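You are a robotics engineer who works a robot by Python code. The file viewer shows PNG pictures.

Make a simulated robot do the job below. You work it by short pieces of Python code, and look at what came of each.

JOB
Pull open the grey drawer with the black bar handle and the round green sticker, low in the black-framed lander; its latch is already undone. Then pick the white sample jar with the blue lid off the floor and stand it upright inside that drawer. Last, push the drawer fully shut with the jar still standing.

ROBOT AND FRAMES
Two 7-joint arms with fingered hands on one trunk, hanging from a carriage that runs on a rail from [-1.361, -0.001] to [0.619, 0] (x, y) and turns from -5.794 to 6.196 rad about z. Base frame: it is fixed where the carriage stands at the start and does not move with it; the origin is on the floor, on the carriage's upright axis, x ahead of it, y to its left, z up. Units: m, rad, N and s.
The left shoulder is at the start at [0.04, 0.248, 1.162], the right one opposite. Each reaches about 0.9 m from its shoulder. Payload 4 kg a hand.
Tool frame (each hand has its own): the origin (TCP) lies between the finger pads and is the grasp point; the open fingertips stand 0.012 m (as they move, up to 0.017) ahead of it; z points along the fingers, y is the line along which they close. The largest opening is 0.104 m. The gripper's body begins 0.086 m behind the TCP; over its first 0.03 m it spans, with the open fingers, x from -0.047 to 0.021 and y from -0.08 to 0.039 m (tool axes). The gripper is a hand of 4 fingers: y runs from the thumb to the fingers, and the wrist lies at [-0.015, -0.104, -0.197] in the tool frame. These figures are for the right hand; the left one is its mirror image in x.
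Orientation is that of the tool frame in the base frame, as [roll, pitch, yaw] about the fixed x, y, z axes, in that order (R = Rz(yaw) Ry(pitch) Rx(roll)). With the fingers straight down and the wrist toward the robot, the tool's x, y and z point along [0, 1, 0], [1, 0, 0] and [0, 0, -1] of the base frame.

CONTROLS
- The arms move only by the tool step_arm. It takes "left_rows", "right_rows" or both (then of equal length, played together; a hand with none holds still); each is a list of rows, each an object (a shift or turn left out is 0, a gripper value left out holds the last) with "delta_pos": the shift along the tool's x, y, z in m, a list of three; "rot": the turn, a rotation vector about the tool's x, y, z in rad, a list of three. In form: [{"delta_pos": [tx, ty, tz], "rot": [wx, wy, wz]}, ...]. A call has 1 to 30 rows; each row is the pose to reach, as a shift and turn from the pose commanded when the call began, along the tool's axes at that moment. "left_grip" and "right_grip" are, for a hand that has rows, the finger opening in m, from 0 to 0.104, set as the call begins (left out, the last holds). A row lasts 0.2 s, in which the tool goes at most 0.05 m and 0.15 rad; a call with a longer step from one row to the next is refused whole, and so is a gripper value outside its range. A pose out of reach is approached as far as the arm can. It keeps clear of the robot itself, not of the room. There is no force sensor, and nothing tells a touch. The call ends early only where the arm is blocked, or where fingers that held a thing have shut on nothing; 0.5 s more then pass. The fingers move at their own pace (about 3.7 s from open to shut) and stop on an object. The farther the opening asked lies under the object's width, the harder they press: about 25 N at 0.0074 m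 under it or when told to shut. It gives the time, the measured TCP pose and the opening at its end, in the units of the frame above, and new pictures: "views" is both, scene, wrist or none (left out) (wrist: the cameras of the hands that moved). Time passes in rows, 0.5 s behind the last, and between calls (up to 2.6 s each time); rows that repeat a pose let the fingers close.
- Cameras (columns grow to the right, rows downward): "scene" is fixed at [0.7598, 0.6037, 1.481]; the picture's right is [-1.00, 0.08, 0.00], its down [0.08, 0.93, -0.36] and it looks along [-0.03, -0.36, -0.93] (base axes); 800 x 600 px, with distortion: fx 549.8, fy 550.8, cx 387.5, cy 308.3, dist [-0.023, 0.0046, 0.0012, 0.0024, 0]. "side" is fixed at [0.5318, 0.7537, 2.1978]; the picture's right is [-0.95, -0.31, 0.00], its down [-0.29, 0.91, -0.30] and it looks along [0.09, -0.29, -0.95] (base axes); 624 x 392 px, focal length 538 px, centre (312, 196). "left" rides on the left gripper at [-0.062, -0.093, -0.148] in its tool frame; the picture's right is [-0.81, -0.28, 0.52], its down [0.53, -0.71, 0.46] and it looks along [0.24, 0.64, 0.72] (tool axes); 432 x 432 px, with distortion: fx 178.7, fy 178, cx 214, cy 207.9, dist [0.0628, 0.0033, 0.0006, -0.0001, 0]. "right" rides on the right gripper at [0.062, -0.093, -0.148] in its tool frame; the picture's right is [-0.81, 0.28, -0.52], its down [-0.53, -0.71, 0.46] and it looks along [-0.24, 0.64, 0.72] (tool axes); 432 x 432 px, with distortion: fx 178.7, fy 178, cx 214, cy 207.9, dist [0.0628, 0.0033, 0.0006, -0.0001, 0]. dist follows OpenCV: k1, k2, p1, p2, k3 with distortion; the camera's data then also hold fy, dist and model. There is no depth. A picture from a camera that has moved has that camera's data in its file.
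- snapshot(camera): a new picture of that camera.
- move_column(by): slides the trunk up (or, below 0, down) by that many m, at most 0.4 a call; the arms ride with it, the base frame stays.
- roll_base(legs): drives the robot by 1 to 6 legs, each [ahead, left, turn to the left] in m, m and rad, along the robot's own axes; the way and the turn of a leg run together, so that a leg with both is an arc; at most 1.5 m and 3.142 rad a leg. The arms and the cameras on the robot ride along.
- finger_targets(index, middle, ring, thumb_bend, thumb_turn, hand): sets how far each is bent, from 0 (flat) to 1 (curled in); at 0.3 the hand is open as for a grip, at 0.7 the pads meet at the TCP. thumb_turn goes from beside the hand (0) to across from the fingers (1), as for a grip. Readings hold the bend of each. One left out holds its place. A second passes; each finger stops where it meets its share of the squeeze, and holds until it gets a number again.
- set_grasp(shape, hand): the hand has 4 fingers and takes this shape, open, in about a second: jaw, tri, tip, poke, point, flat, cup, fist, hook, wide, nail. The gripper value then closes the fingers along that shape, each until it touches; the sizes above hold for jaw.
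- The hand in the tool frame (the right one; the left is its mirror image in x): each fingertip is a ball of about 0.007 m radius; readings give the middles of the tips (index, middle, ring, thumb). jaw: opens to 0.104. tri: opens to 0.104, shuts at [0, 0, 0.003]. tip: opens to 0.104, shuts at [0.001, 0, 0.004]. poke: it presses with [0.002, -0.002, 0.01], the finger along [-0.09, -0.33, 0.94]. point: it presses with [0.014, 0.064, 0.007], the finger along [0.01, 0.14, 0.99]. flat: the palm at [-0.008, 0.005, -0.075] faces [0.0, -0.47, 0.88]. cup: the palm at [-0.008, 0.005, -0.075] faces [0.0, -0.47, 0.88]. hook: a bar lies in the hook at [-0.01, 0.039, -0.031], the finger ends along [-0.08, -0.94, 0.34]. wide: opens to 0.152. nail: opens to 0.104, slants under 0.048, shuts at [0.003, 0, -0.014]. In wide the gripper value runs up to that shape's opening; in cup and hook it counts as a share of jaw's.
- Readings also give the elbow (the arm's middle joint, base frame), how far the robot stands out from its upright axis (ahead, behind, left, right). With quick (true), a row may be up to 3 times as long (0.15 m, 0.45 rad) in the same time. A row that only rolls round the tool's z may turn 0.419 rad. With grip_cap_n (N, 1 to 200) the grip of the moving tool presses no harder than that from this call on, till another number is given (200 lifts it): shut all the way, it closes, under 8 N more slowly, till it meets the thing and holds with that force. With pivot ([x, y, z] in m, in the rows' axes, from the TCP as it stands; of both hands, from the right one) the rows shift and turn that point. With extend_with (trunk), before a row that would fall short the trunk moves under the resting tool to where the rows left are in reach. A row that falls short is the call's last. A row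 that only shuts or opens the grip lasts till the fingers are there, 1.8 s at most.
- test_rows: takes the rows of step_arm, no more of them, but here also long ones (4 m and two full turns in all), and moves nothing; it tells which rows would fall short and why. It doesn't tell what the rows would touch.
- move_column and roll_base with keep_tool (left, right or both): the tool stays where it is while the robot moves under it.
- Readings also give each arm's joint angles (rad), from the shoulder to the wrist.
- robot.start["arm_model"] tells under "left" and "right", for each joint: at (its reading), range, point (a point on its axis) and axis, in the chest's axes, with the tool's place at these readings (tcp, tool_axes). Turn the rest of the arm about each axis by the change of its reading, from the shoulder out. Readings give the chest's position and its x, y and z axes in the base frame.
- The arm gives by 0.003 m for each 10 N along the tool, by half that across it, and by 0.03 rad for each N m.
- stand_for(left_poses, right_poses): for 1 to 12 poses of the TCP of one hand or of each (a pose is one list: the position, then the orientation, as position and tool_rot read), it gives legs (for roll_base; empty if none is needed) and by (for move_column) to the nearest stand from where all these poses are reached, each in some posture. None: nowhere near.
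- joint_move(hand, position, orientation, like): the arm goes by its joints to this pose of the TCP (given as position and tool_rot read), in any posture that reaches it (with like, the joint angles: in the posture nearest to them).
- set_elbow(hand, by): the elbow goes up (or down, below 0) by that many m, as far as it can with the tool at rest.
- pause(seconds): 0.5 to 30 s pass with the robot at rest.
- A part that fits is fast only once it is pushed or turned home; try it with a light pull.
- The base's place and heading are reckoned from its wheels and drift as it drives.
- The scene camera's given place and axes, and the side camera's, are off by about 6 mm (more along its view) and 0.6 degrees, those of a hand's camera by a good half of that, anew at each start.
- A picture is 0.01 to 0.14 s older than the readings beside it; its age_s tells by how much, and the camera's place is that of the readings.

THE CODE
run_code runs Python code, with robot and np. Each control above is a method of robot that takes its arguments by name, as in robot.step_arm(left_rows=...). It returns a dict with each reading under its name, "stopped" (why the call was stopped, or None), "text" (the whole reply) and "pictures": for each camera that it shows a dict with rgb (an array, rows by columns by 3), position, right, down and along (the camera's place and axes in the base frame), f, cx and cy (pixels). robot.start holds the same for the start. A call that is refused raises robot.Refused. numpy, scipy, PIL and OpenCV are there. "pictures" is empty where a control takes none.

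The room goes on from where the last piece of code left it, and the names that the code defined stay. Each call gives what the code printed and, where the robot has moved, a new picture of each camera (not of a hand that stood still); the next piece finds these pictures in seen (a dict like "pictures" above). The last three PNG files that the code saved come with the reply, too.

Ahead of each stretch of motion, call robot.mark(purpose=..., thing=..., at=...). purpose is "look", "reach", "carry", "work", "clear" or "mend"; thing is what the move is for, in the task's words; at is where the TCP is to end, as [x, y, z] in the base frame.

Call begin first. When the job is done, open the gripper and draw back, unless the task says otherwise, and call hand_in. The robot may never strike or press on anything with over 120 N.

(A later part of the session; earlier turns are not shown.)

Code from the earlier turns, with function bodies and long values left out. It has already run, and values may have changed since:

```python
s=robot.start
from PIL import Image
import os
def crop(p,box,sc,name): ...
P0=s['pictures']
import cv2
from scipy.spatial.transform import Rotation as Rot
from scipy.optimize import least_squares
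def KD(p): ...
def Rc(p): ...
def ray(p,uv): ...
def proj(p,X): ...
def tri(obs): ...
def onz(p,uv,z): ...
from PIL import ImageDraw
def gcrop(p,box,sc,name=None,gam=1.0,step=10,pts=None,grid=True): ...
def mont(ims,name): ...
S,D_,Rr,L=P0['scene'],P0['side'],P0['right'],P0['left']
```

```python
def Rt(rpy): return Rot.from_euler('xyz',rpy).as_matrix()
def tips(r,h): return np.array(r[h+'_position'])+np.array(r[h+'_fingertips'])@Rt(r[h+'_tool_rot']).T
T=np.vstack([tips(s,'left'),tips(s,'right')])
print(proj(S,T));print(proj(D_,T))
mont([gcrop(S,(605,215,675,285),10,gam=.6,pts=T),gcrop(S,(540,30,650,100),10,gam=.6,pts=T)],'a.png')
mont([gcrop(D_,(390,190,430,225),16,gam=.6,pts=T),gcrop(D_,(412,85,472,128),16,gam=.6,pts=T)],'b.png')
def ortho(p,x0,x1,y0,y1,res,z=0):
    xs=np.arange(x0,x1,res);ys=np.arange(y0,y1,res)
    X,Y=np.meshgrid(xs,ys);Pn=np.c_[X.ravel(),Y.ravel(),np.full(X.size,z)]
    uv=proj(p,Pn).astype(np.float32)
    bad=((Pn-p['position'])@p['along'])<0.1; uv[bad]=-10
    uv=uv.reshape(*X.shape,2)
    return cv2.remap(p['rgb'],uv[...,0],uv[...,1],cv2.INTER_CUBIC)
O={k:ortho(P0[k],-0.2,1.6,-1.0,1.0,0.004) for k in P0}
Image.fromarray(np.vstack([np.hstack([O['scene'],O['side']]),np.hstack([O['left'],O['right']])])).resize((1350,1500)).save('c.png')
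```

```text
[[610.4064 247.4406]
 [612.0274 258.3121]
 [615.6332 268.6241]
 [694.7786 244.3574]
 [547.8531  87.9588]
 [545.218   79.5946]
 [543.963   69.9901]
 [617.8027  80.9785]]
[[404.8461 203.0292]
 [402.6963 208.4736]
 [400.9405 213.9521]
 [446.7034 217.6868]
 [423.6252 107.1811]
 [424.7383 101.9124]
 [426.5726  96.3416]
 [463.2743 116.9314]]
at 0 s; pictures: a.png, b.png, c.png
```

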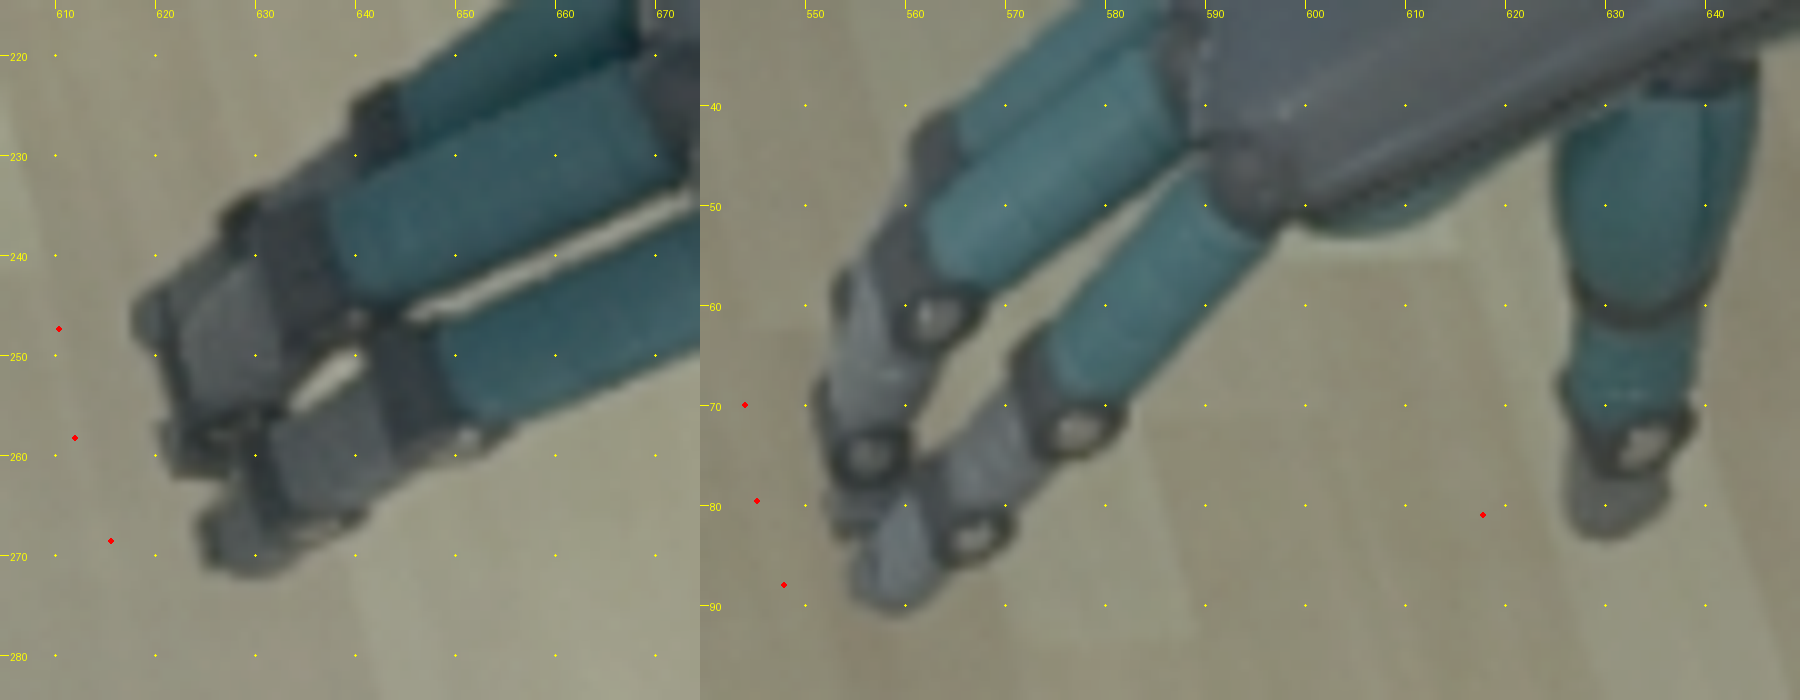

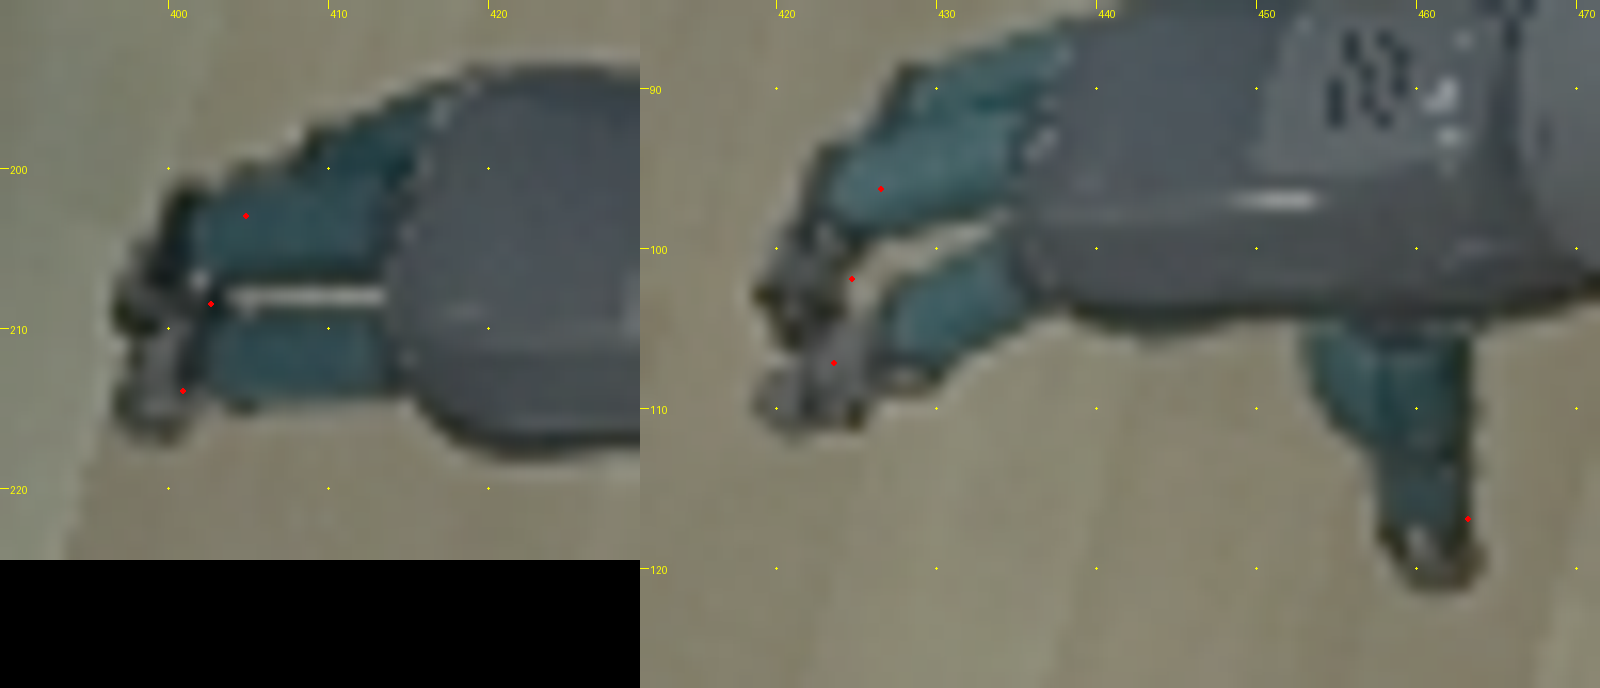

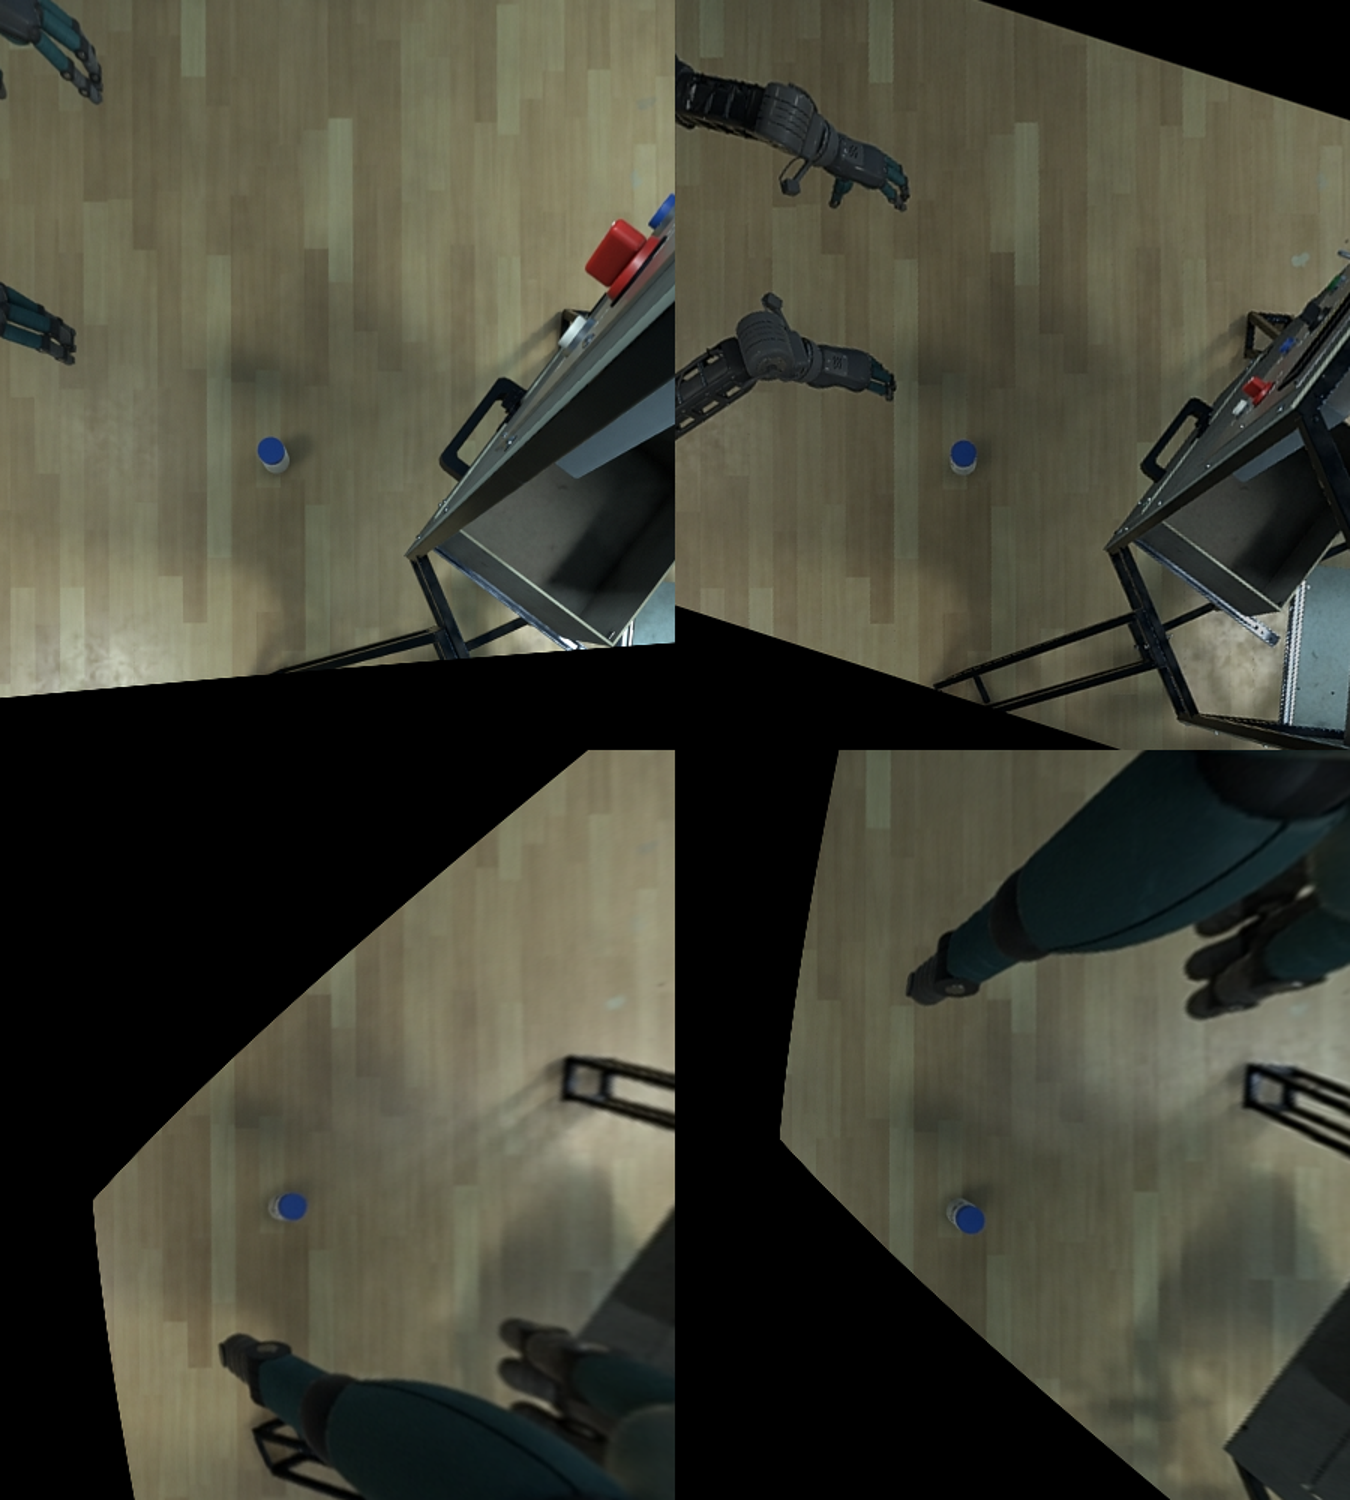

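```python
def floor_feat(p,x0=-0.2,x1=1.6,y0=-1.0,y1=1.0,res=0.004):
    o=ortho(p,x0,x1,y0,y1,res).astype(np.float32)
    g=np.log(o.mean(2)+5)
    ok=((o[...,0]>o[...,2]*1.04)&(o.mean(2)>50)).astype(np.uint8)
    ok=cv2.morphologyEx(ok,cv2.MORPH_CLOSE,np.ones((3,3)))
    ok=cv2.erode(ok,np.ones((9,9)))
    f=cv2.GaussianBlur(g,(0,0),1.3)-cv2.GaussianBlur(g,(0,0),4)
    return f,ok
def floor_match(pa,pb,x0=-0.2,x1=1.6,y0=-1.0,y1=1.0,res=0.004,h=26,sr=14,thr=0.72,st=26):
    fa,oa=floor_feat(pa,x0,x1,y0,y1,res);fb,ob=floor_feat(pb,x0,x1,y0,y1,res);out=[]
    for i in range(h+sr,fa.shape[0]-h-sr,st):
        for j in range(h+sr,fa.shape[1]-h-sr,st):
            if oa[i-h:i+h+1,j-h:j+h+1].min()==0 or ob[i-h-4:i+h+5,j-h-4:j+h+5].min()==0: continue
            c=cv2.matchTemplate(fb[i-h-sr:i+h+sr+1,j-h-sr:j+h+sr+1],fa[i-h:i+h+1,j-h:j+h+1],cv2.TM_CCOEFF_NORMED)
            a,b=np.unravel_index(c.argmax(),c.shape)
            if c.max()<thr or min(a,b)<1 or max(a,b)>2*sr-1: continue
            dy=a-sr+.5*(c[a-1,b]-c[a+1,b])/(c[a-1,b]-2*c[a,b]+c[a+1,b])
            dx=b-sr+.5*(c[a,b-1]-c[a,b+1])/(c[a,b-1]-2*c[a,b]+c[a,b+1])
            A=np.array([x0+j*res,y0+i*res,0]);B=A+[dx*res,dy*res,0]
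            out.append((proj(pa,A)[0],proj(pb,B)[0],A,c.max(),dx,dy))
    return out
FM={}
for a,b in [('scene','side'),('scene','left'),('scene','right'),('side','left'),('side','right')]:
    FM[a,b]=floor_match(P0[a],P0[b]);m=FM[a,b]
    print(a,b,len(m),np.median([x[3:] for x in m],0),np.std([x[3:] for x in m],0))
mont([gcrop(Rr,(170,170,270,340),7,gam=.6,pts=T[4:]),gcrop(L,(170,170,270,340),7,gam=.6,pts=T[:4])],'a.png')
print(proj(Rr,T[4:]),proj(L,T[:4]))
gcrop(S,(260,390,360,500),10,'b.png',gam=.6)
```

```text
scene side 72 [0.9561 7.3841 1.6227] [0.0401 0.5769 0.7831]
scene left 33 [ 0.9046  1.5066 -3.39  ] [0.062  0.5992 1.1187]
scene right 26 [0.888  5.1116 0.2452] [0.0729 0.5588 3.1848]
side left 37 [ 0.8953 -5.4655 -4.7606] [0.0707 0.333  1.255 ]
side right 23 [ 0.8298 -2.305  -1.1591] [0.0645 0.3664 2.1936]
[[222.0364 199.949 ]
 [233.5145 206.5069]
 [245.8115 212.9249]
 [191.5069 302.4814]] [[204.9923 201.7655]
 [194.4522 208.0624]
 [181.531  213.4346]
 [232.6694 304.6762]]
at 0 s; pictures: a.png, b.png
```

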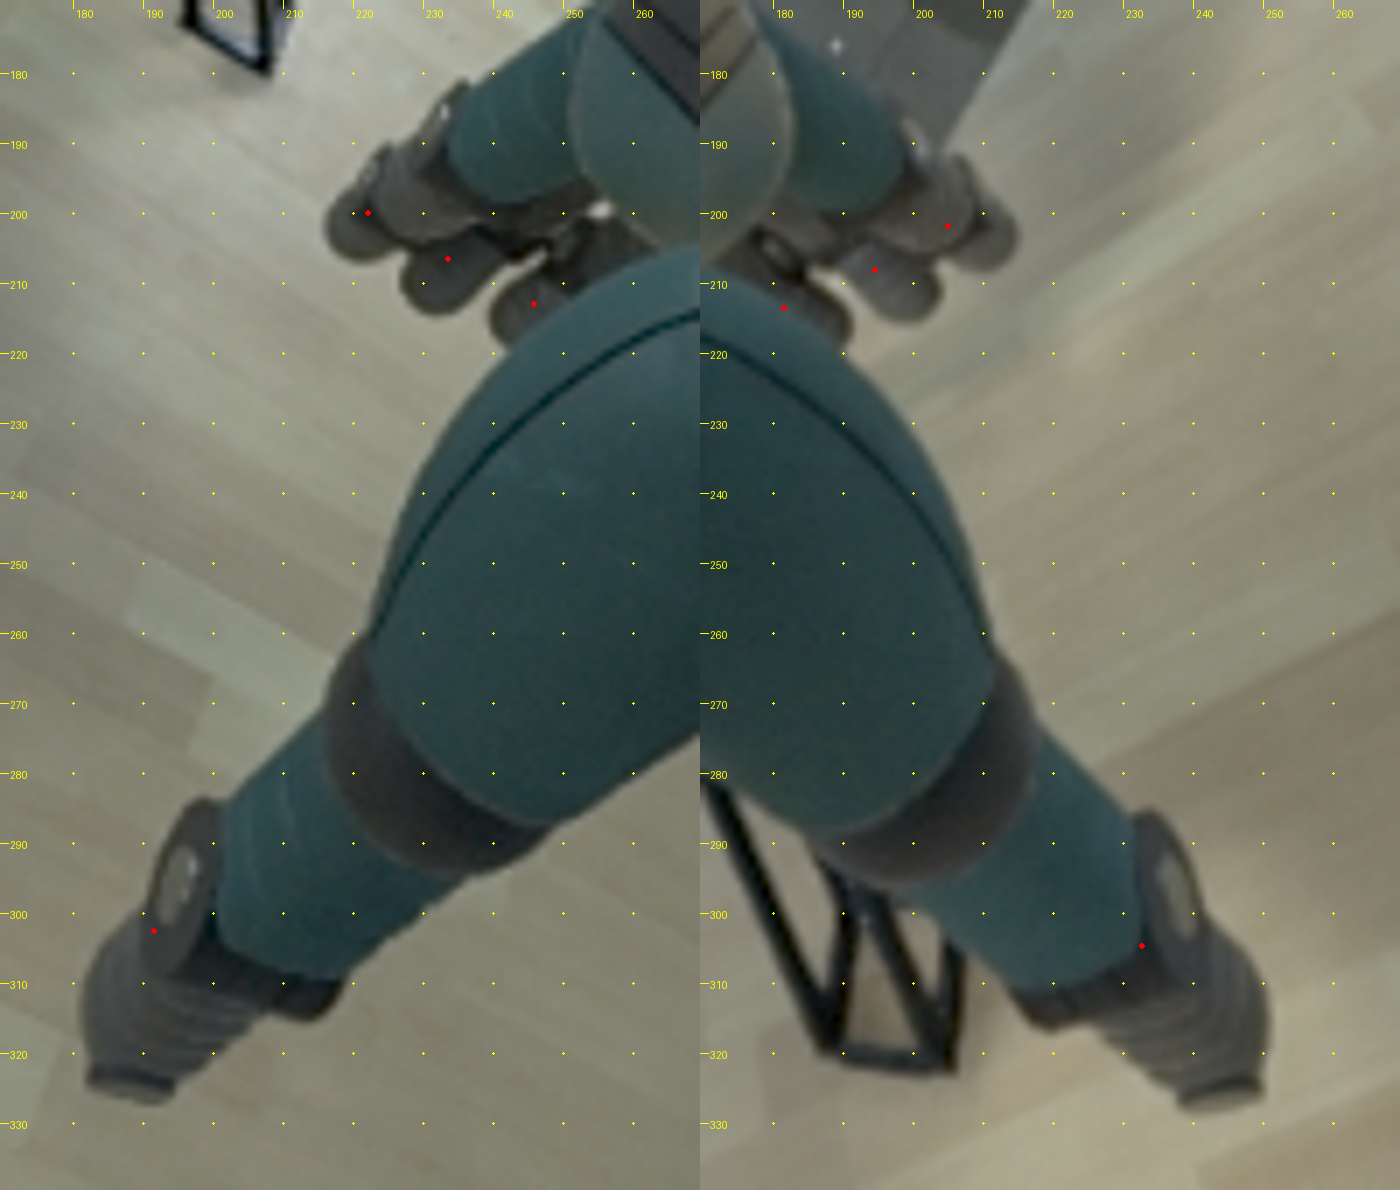

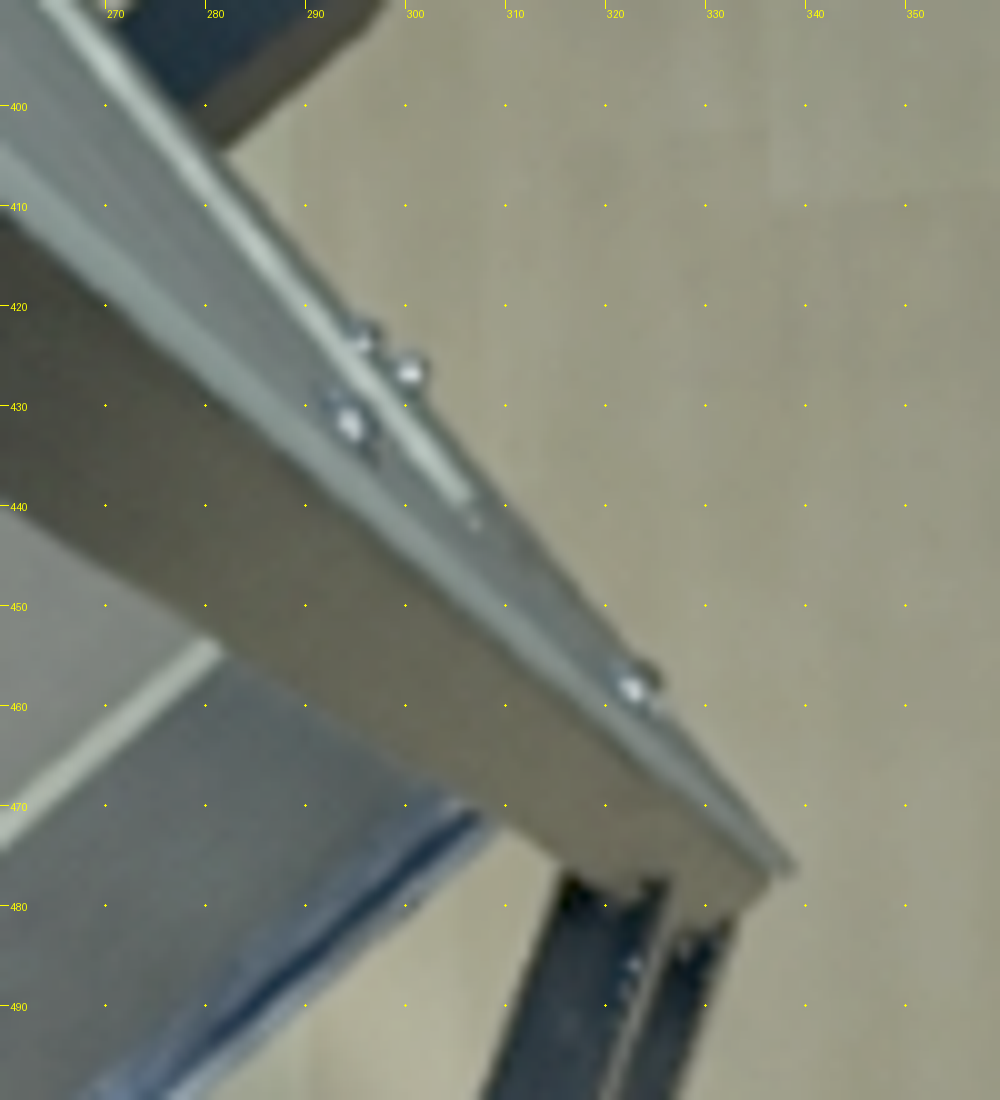

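```python
def corr(p,c):
    q=dict(p);R=Rc(p);u,_,vt=np.linalg.svd(R);R=u@vt
    q['position']=np.array(p['position'])+R@c[:3]
    R=R@Rot.from_rotvec(c[3:]).as_matrix()
    q['right'],q['down'],q['along']=R.T
    return q
names=['scene','side','left','right']
known=[('scene',(622.5,246),T[0]),('scene',(624.5,257.5),T[1]),('scene',(629,267.3),T[2]),('scene',(559,86.5),T[4]),('scene',(556,79),T[5]),('scene',(631,78.3),T[7]),
('side',(399,214.6),T[2]),('side',(421.3,109),T[4]),('side',(461.3,118.5),T[7]),
('right',(221.5,201.5),T[4]),('right',(232.5,208.7),T[5]),('right',(245,214.7),T[6]),('right',(191,313),T[7]),
('left',(209.5,202.8),T[0]),('left',(198.5,210),T[1]),('left',(185.7,215.8),T[2]),('left',(241,314),T[3])]
known=[k for i,k in enumerate(known)]
PT={'lid':{'scene':(460.8,360.5),'side':(344.2,233.2),'right':(79.4,229.4),'left':(297.5,251.2)},
'hsL':{'right':(118.6,62.3),'left':(195.5,158.6)},'hsR':{'right':(164.2,83),'left':(212.3,131.2)},
'pbL':{'scene':(339,476.5),'side':(239,263.5),'right':(57,84)},
'pbR':{'right':(178,122.3),'left':(235.3,138)},
's_bl':{'right':(93.4,59.7),'left':(189,176),'scene':(300.4,426.8),'side':(228,229)},
's_br':{'right':(169.5,91.5),'left':(224.2,125.9)},
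's_tr':{'right':(192.3,52.3),'left':(198.8,95)},
's_tl':{'left':(157.6,156.3),'scene':(295.6,423.7),'side':(223,225)},
'usb':{'right':(203.8,12),'left':(181.4,70.5)},
'hcL':{'scene':(291,381),'side':(232,205),'right':(117.5,56),'left':(192.5,155.5)},
'hcR':{'scene':(241,321),'side':(218.5,164),'right':(165,77),'left':(209,128.5)},
'rearL':{'scene':(116.5,597),'side':(119,266)},
'topL':{'scene':(306,439.5),'side':(224,235),'left':(149,160)},
}
keys=list(PT)
X0=np.array([tri([(P0[c],uv) for c,uv in PT[k].items()])[0] for k in keys])
def rays_n(p,uvs):
    K,D=KD(p);x=cv2.undistortPointsIter(np.array(uvs,float)[:,None],K,D,None,None,(3,100,1e-9))[:,0]
    return np.c_[x,np.ones(len(x))]
FN={k:(rays_n(P0[k[0]],[m[0] for m in v]),rays_n(P0[k[1]],[m[1] for m in v])) for k,v in FM.items()}
def fl(p,n):
    d=n@Rc(p).T;return (p['position']+d*(-p['position'][2]/d[:,2:]))[:,:2]
def res(x):
    C={n:corr(P0[n],x[6*i:6*i+6]) for i,n in enumerate(names)};X=x[24:].reshape(-1,3);r=[]
    for i,n in enumerate(names):
        f=1 if i<2 else .6
        r+=list(x[6*i:6*i+6]/(np.array([.005,.005,.009,.009,.009,.009])*f))
    for n,uv,Xk in known: r+=list((proj(C[n],Xk)[0]-uv)/(1.2 if uv[1]<300 else 4))
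    for k,Xk in zip(keys,X):
        for n,uv in PT[k].items(): r+=list((proj(C[n],Xk)[0]-uv)/(1.2 if k[:2]=='hc' else .4))
    for (a,b),(na,nb) in FN.items():
        r+=list(((fl(C[a],na)-fl(C[b],nb))/[.0015,.004]).ravel())
    return np.array(r)
sol=least_squares(res,np.r_[np.zeros(24),X0.ravel()],loss='soft_l1',x_scale=.01)
CC={n:sol.x[6*i:6*i+6] for i,n in enumerate(names)};print(CC,sol.cost)
XP=dict(zip(keys,sol.x[24:].reshape(-1,3)))
C0={n:corr(P0[n],CC[n]) for n in names}
sd=np.sqrt(np.diag(np.linalg.inv(sol.jac.T@sol.jac)))[24:].reshape(-1,3)
for k,e in zip(keys,sd): print(k,XP[k],e,[np.round(proj(C0[n],XP[k])[0]-uv,1) for n,uv in PT[k].items()])
for n,uv,Xk in known: print(n,np.round(proj(C0[n],Xk)[0]-uv,1))
```

```text
{'scene': array([-0.0062, -0.0005,  0.0065, -0.0004, -0.0099, -0.0007]), 'side': array([ 0.    , -0.0016, -0.0032,  0.0013,  0.0041, -0.0045]), 'left': array([-0.0044, -0.002 ,  0.0068, -0.0004, -0.0088, -0.005 ]), 'right': array([ 0.0006, -0.0029,  0.0046, -0.0031,  0.0015, -0.0001])} 71.36863190760447
lid [0.5584 0.2247 0.1046] [0.0018 0.0016 0.0026] [array([ 0.1, -0. ]), array([-0.1,  0.1]), array([ 0.2, -0.1]), array([0. , 0.1])]
hsL [0.9144 0.3589 0.56  ] [0.007  0.0035 0.0044] [array([-0.1,  0.1]), array([-0.1, -0.2])]
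hsR [1.0029 0.2465 0.5584] [0.0081 0.0025 0.0045] [array([ 0., -0.]), array([0., 0.])]
pbL [0.8617 0.5095 0.3858] [0.002  0.0019 0.0019] [array([-0.2, -0.1]), array([0.3, 0.6]), array([-0., -0.])]
pbR [1.1314 0.1732 0.3785] [0.0138 0.0028 0.0093] [array([-0.2,  0.2]), array([-0.2, -0.3])]
s_bl [0.9134 0.4318 0.5118] [0.0018 0.0018 0.0015] [array([-0.2,  0.1]), array([-0.1, -0.2]), array([-0. , -0.2]), array([-0.1,  0.3])]
s_br [0.9198 0.1976 0.5912] [0.0066 0.002  0.0039] [array([-0. ,  0.1]), array([-0. , -0.1])]
s_tr [1.0876 0.2146 0.666 ] [0.0098 0.0026 0.0037] [array([ 0.2, -0.2]), array([0.2, 0.2])]
s_tl [0.8957 0.4549 0.6717] [0.0017 0.0017 0.002 ] [array([-0.1,  0.2]), array([-0. , -0.1]), array([-0.1,  0.1])]
usb [1.0784 0.2213 0.7663] [0.0084 0.0024 0.0025] [array([-0.1,  0.1]), array([-0.1, -0.2])]
hcL [0.9177 0.3649 0.5728] [0.0024 0.0022 0.003 ] [array([ 0.2, -0.2]), array([-0.6, -0.4]), array([ 0.1, -0. ]), array([-0.4,  1.3])]
hcR [1.004  0.2513 0.5758] [0.0027 0.0025 0.0033] [array([-0.3, -0.3]), array([0.2, 0.2]), array([-0.4, -0. ]), array([0.1, 0.1])]
rearL [1.1229 0.6616 0.7038] [0.006  0.0024 0.0128] [array([0.2, 0.1]), array([-0.4, -0.4])]
topL [0.8789 0.4814 0.6881] [0.0017 0.0017 0.002 ] [array([-0.1,  0.1]), array([ 0.2, -1.1]), array([-0.1,  0.4])]
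scene [0.8 1. ]
scene [0.5 0.5]
scene [-0.3  1.2]
scene [-0.  -0.6]
scene [ 0.3 -1.5]
scene [-1.1  0.4]
side [-0.7  1. ]
side [0.1 0.2]
side [-0.4  0.6]
right [-0.   0.2]
right [ 0.7 -0.4]
right [0.7 0.2]
right [-1.3 -4. ]
left [0.4 0.3]
left [ 0.5 -0.5]
left [-0.1 -0.8]
left [-0.5 -1.5]
at 0 s; pictures: none, as the robot has not moved
```

```python
S,D_,Rr,L=[C0[n] for n in ['scene','side','right','left']]
def ridge(p,a,b,n=40,w=4):
    g=p['rgb'].astype(np.float32).mean(2);a=np.array(a,float);b=np.array(b,float);t=(b-a)/np.linalg.norm(b-a);nn=np.array([-t[1],t[0]]);out=[]
    from scipy.ndimage import map_coordinates
    for f in np.linspace(0,1,n):
        c=a+f*(b-a);o=np.arange(-w,w,.1);pts=c+o[:,None]*nn
        v=map_coordinates(g,[pts[:,1],pts[:,0]],order=3);th=(v.max()+max(v[0],v[-1]))/2;ww=(v-th).clip(0)
        if ww.sum()>0: out.append(c+nn*(ww@o/ww.sum()))
    return np.array(out)
def ldir(p,pts,z):
    X=np.array([onz(p,u,z) for u in pts])[:,:2];m=X.mean(0);v=np.linalg.svd(X-m)[2]
    return np.degrees(np.arctan(v[0,1]/v[0,0])),m,np.std((X-m)@v[1])
print(ldir(S,ridge(S,(125,590),(275,458.5)),.69),ldir(D_,ridge(D_,(123,265),(205,237.5),w=3),.69))
print(ldir(S,ridge(S,(240,358),(290,419),w=3),.688),ldir(D_,ridge(D_,(209.5,185),(222.5,229),w=2),.688))
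print(ldir(S,ridge(S,(4,415),(20,443),w=3),.688))
th=np.radians(38.0);nin=np.array([np.cos(th),np.sin(th),0]);tl=np.array([-np.sin(th),np.cos(th),0]);ez=np.array([0,0,1.])
H=(XP['hcL']+XP['hcR'])/2
def plane_view(p,o,ex,ey,rx,ry,res=0.0004,gam=.6,st=.02):
    xs=np.arange(*rx,res);ys=np.arange(*ry,res);X,Y=np.meshgrid(xs,ys)
    uv=proj(p,o+X.reshape(-1,1)*ex+Y.reshape(-1,1)*ey).astype(np.float32).reshape(*X.shape,2)
    a=cv2.remap(p['rgb'],uv[...,0],uv[...,1],cv2.INTER_CUBIC);im=Image.fromarray(((a/255)**gam*255).astype(np.uint8));d=ImageDraw.Draw(im)
    for x in np.arange(np.ceil(rx[0]/st)*st,rx[1],st):
        d.text(((x-rx[0])/res,0),'%d'%round(x*1000),fill='yellow')
        for y in np.arange(np.ceil(ry[0]/st)*st,ry[1],st):
            u,v=(x-rx[0])/res,(y-ry[0])/res;d.ellipse([u-1,v-1,u+1,v+1],fill='yellow');d.text((0,v),'%d'%round(y*1000),fill='yellow')
    return im
print(H)
mont([plane_view(p,H,-tl,-nin,(-.12,.12),(-.08,.05),.0003,st=.01) for p in (S,D_)],'a.png')
mont([plane_view(p,H-.005*nin,-tl,-ez,(-.12,.12),(-.08,.05),.0003,st=.01) for p in (Rr,L)],'b.png')
Ht=H.copy();Ht[2]=.688
mont([plane_view(p,Ht,-tl,-nin,(-.26,.26),(-.45,.05),.0007) for p in (S,D_)],'c.png')
```

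```text
(np.float64(37.194679818023594), array([1.0231, 0.5813]), np.float64(5.269152911924455e-05)) (np.float64(37.2065201876542), array([1.0237, 0.5814]), np.float64(0.0001307001209285307))
(np.float64(-52.80894939179156), array([0.9379, 0.4037]), np.float64(6.439022995939685e-05)) (np.float64(-52.57076200339734), array([0.931 , 0.4133]), np.float64(0.0006999141668749851))
(np.float64(-54.24178787235273), array([1.2958, 0.4517]), np.float64(0.00010139281165693598))
[0.9609 0.3081 0.5743]
at 0 s; pictures: a.png, b.png, c.png
```

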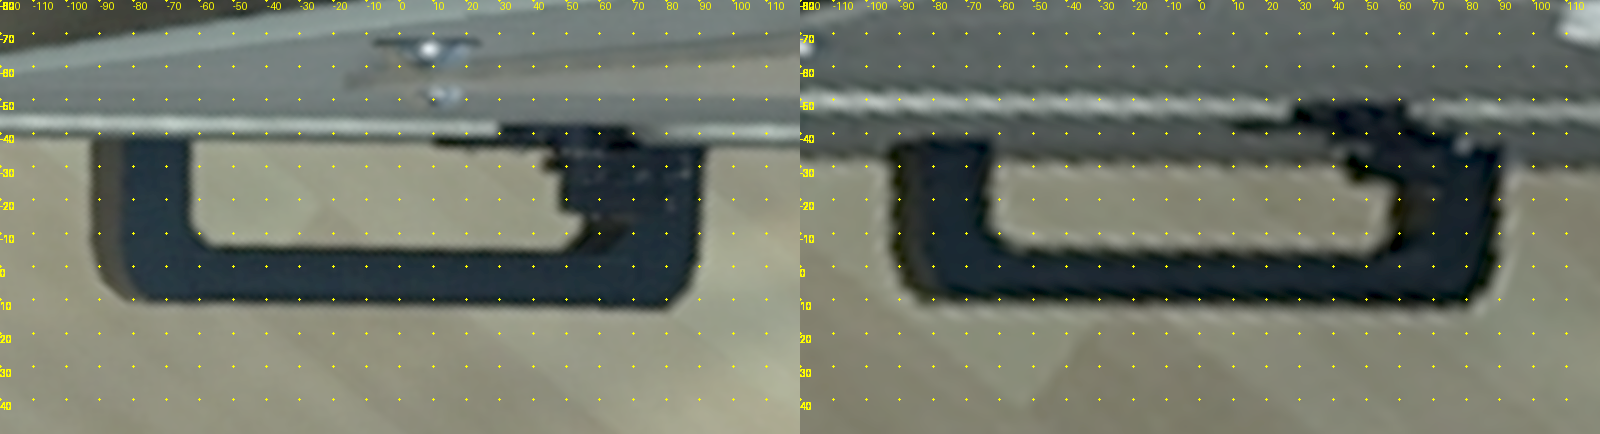

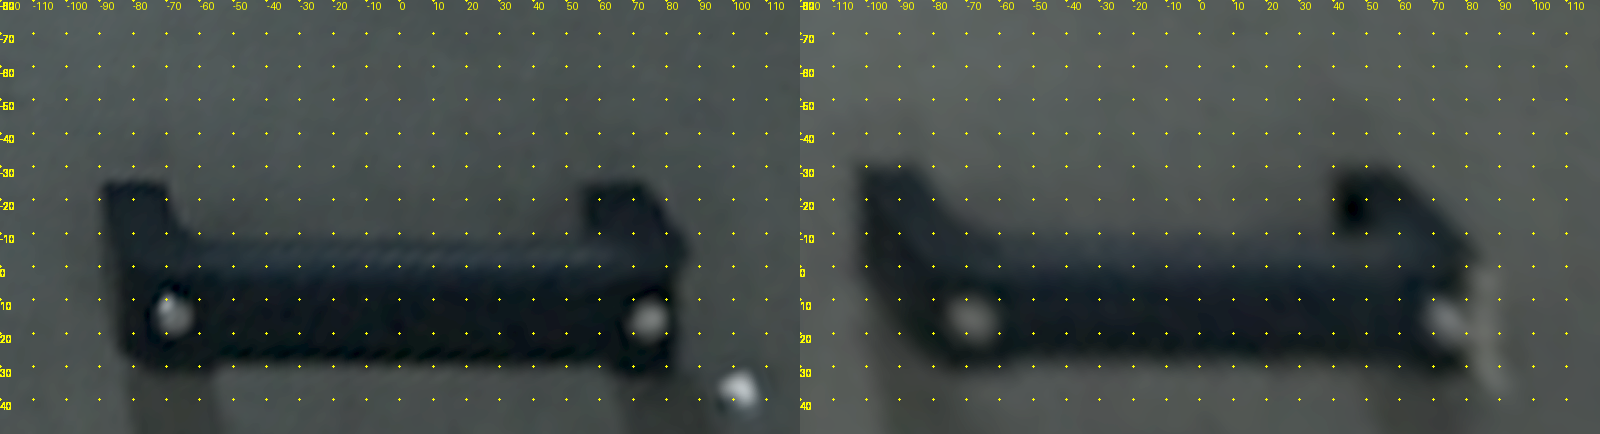

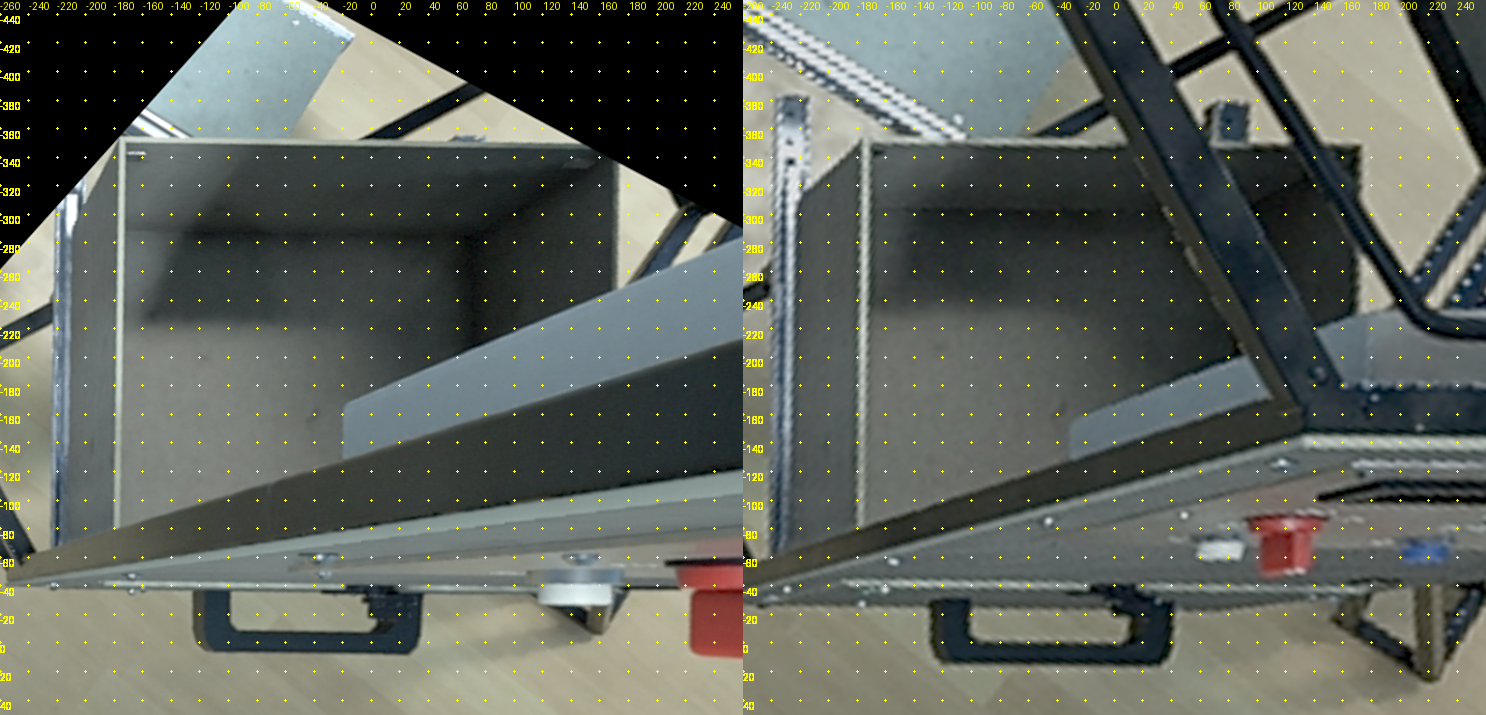

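```python
th=np.radians(37.2);nin=np.array([np.cos(th),np.sin(th),0]);tl=np.array([-np.sin(th),np.cos(th),0])
HB=H-0.003*nin-0.003*tl;HB[2]=0.560
def uvz(X): X=np.asarray(X);return np.stack([(X-HB)@nin,(X-HB)@tl,X[...,2]],-1)
def W(u,v,z): return np.array([*(HB+u*nin+v*tl)[:2],z])
for k in XP: print(k,uvz(XP[k]))
print('red',uvz(tri([(S,(150,218)),(D_,(188,143.5))])[0]),'white',uvz(tri([(S,(178,280)),(D_,(191.5,157))])[0]))
print('stain',uvz(tri([(S,(179.5,419.5)),(D_,(170,200.8))])[0]))
Rr0=Rt(s['right_tool_rot']);pr=np.array(s['right_position'])
mont([plane_view(S,pr+0.005*Rr0[:,0],Rr0[:,1],Rr0[:,2],(-.16,.1),(-.22,.04),.0004),plane_view(Rr,pr+0.005*Rr0[:,0],Rr0[:,1],Rr0[:,2],(-.16,.1),(-.22,.04),.0004)],'a.png')
J=XP['lid'].copy()
def circ(c,r,z,n=36): return [[c[0]+r*np.cos(a),c[1]+r*np.sin(a),z] for a in np.linspace(0,2*np.pi,n,endpoint=False)]
pts=circ(J,.033,.106,18)+circ(J,.035,0,18)
mont([gcrop(S,(440,340,480,390),10,pts=pts),gcrop(D_,(325,215,365,260),10,pts=pts),gcrop(Rr,(60,212,100,257),10,pts=pts),gcrop(L,(280,232,320,277),10,pts=pts)],'b.png')
def Rtool(yaw,a):
    d=np.array([np.cos(yaw),np.sin(yaw),0]);z=np.sin(a)*d-np.cos(a)*ez;y=np.cos(a)*d+np.sin(a)*ez
    return np.array([np.cross(y,z),y,z]).T
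def pose(p,R): return [float(x) for x in p]+[float(x) for x in Rot.from_matrix(R).as_euler('xyz')]
RH=Rtool(th,np.radians(35))
rp=[pose(W(0,0,.56),RH),pose(W(-.25,0,.56),RH)]
lp=[pose([J[0],J[1],.075],Rtool(0,0))]
for a in [dict(right_poses=rp),dict(left_poses=lp),dict(left_poses=lp*2,right_poses=rp)]:
    print(robot.stand_for(**a)['text'])
```

```text
lid [-0.368   0.1799  0.1046]
hsL [-0.0033  0.0715  0.56  ]
hsR [-0.0008 -0.0715  0.5584]
pbL [0.0458 0.2234 0.3858]
pbR [ 0.0573 -0.2075  0.3785]
s_bl [0.04   0.1302 0.5118]
s_br [-0.0966 -0.0602  0.5912]
s_tr [ 0.0474 -0.1481  0.666 ]
s_tl [0.0398 0.1593 0.6717]
usb [ 0.0441 -0.1372  0.7663]
hcL [0.003  0.0743 0.5728]
hcR [ 0.003  -0.0683  0.5758]
rearL [0.3458 0.1866 0.7038]
topL [0.0425 0.1906 0.6881]
red [0.021  0.1258 1.1861] white [0.0321 0.1118 1.0884]
stain [ 0.2021 -0.0459  0.4512]
legs: [[0.5994, 0.0003, 0.0]]
by: -0.2
legs: None
by: None
legs: None
by: None
at 0 s; pictures: scene, side, a.png, b.png
```

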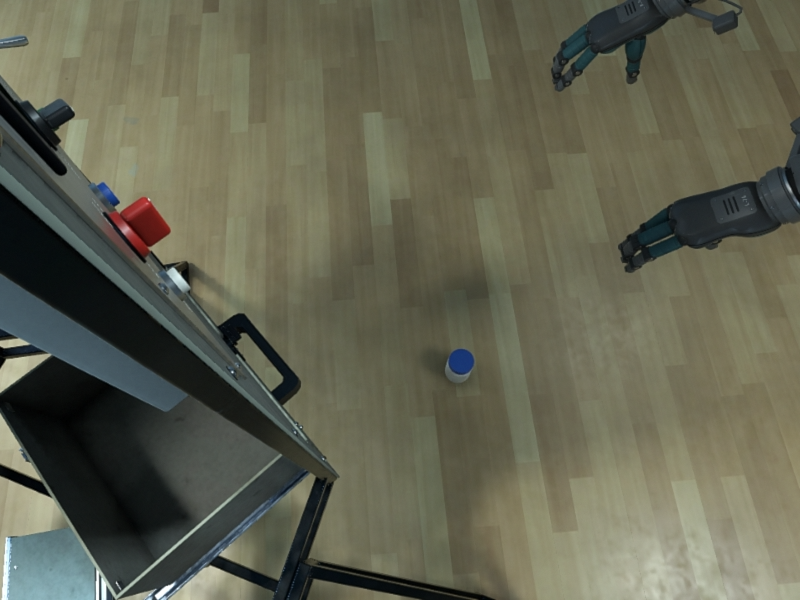

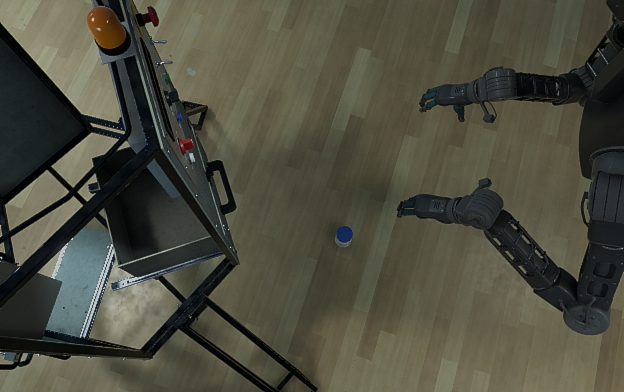

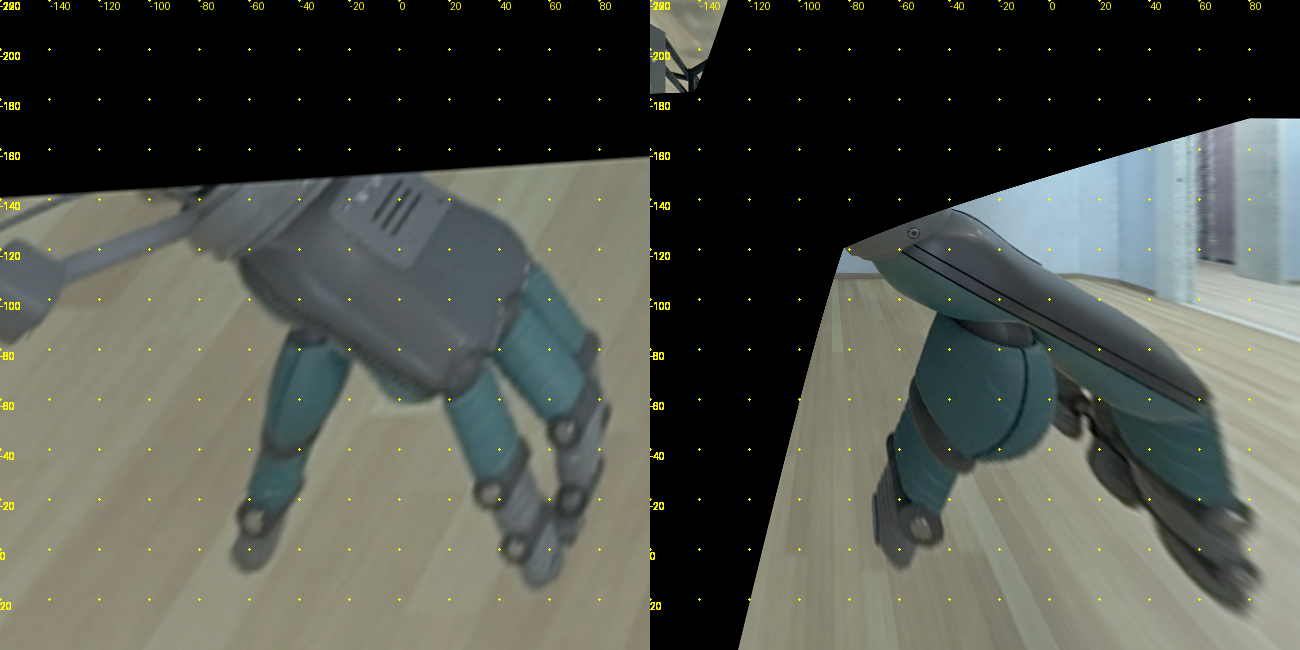

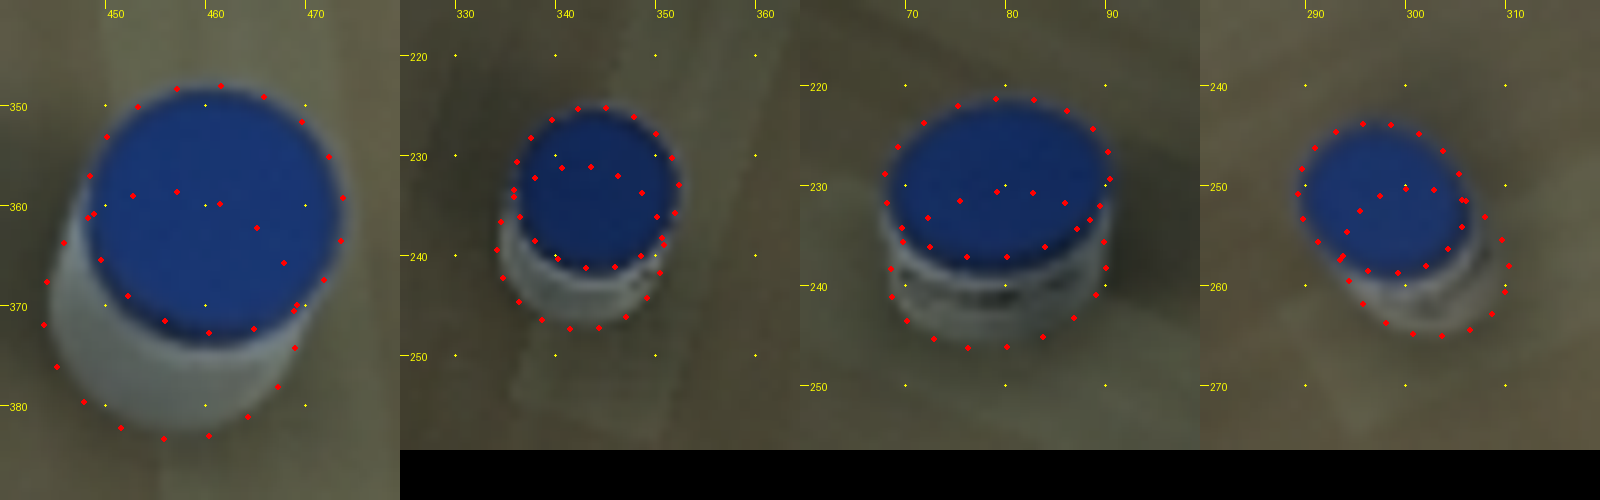

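```python
AM=s['arm_model']
def fk(h,q):
    m=AM[h];R=np.eye(3);t=np.zeros(3);pts=[]
    for i in range(7):
        p=np.array(m['point'][i]);a=np.array(m['axis'][i]);a=a/np.linalg.norm(a)
        pts.append(R@p+t)
        Ri=cv2.Rodrigues(a*(q[i]-m['at'][i]))[0];t=t+R@(p-Ri@p);R=R@Ri
    return R@np.array(m['tcp'])+t,R@np.array(m['tool_axes']).T,np.array(pts)
def Rz(a): return Rot.from_euler('z',a).as_matrix()
def ik(h,p,R,stand,q0=None,w=.004):
    x,hd,z=stand;c=np.array([x,0,z]);B=Rz(hd);pl=B.T@(np.array(p)-c);Rl=B.T@R
    rg=np.array(AM[h]['range']);q0=np.array(AM[h]['at'] if q0 is None else q0).clip(rg[:,0]+1e-3,rg[:,1]-1e-3)
    def f(q):
        a,b,_=fk(h,q);return np.r_[a-pl,.3*cv2.Rodrigues(b@Rl.T)[0].ravel(),w*(q-q0)]
    r=least_squares(f,q0,bounds=(rg[:,0],rg[:,1]))
    return r.x,np.linalg.norm(r.fun[:6]),fk(h,r.x)[2]@B.T+c
q=np.array(AM['left']['at'])
for e in [.035,.2,.4,.6,.8,1,2.5]:
    q[3]=e;a,b,c=fk('left',q);print(e,np.linalg.norm(c[5]-c[1]))
for st in [(.3,.2,.878),(.4,.2,.878),(.4,0,.878),(.35,.4,.878)]:
    q,e,pp=ik('left',[J[0],J[1],.08],Rtool(0,0),st);print(st,q,e,pp[3])
for z in [.08,.1,.13,.16,.2,.25]:
    for a in [0,-.3]:
        print(z,a,robot.stand_for(left_poses=[pose([J[0],J[1],z],Rtool(0,a))])['text'].replace('\n',' '))
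```

```text
0.035 0.6768576777157937
0.2 0.6786527090613504
0.4 0.6746502960565893
0.6 0.6639178835150981
0.8 0.646563246307345
1 0.622760738065272
2.5 0.27268571154693166
(0.3, 0.2, 0.878) [-0.2548  0.0263 -0.1884  1.0017 -0.1064 -0.1018  0.0835] 0.0003134335873015659 [0.2378 0.2436 0.5564]
(0.4, 0.2, 0.878) [-0.4801  0.0597 -0.162   1.1298 -0.0648 -0.0018  0.0282] 0.0002776695427710235 [0.2667 0.241  0.5765]
(0.4, 0, 0.878) [-0.5765 -0.024   0.0099  1.1508 -0.0212  0.071  -0.0049] 0.0002808301718089543 [0.289  0.2408 0.5893]
(0.35, 0.4, 0.878) [-0.2392  0.0924 -0.3908  1.003  -0.062  -0.1018  0.058 ] 0.00030405366464363726 [0.2377 0.242  0.5564]
0.08 0 legs: None by: None
0.08 -0.3 legs: None by: None
0.1 0 legs: None by: None
0.1 -0.3 legs: [[0.4494, 0.0003, 0.0]] by: -0.2
0.13 0 legs: [[0.3744, 0.0002, 0.0]] by: -0.2
0.13 -0.3 legs: [[0.3744, 0.0002, 0.0]] by: -0.2
0.16 0 legs: [[0.3744, 0.0002, 0.0]] by: -0.2
0.16 -0.3 legs: [[0.3744, 0.0002, 0.0]] by: -0.2
0.2 0 legs: [[0.3744, 0.0002, 0.0]] by: -0.2
0.2 -0.3 legs: [[0.4494, 0.0003, 0.0]] by: -0.2
0.25 0 legs: [[0.2244, 0.0001, 0.0]] by: -0.2
0.25 -0.3 legs: [[0.2994, 0.0002, 0.0]] by: -0.2
at 0 s; pictures: scene, side
```

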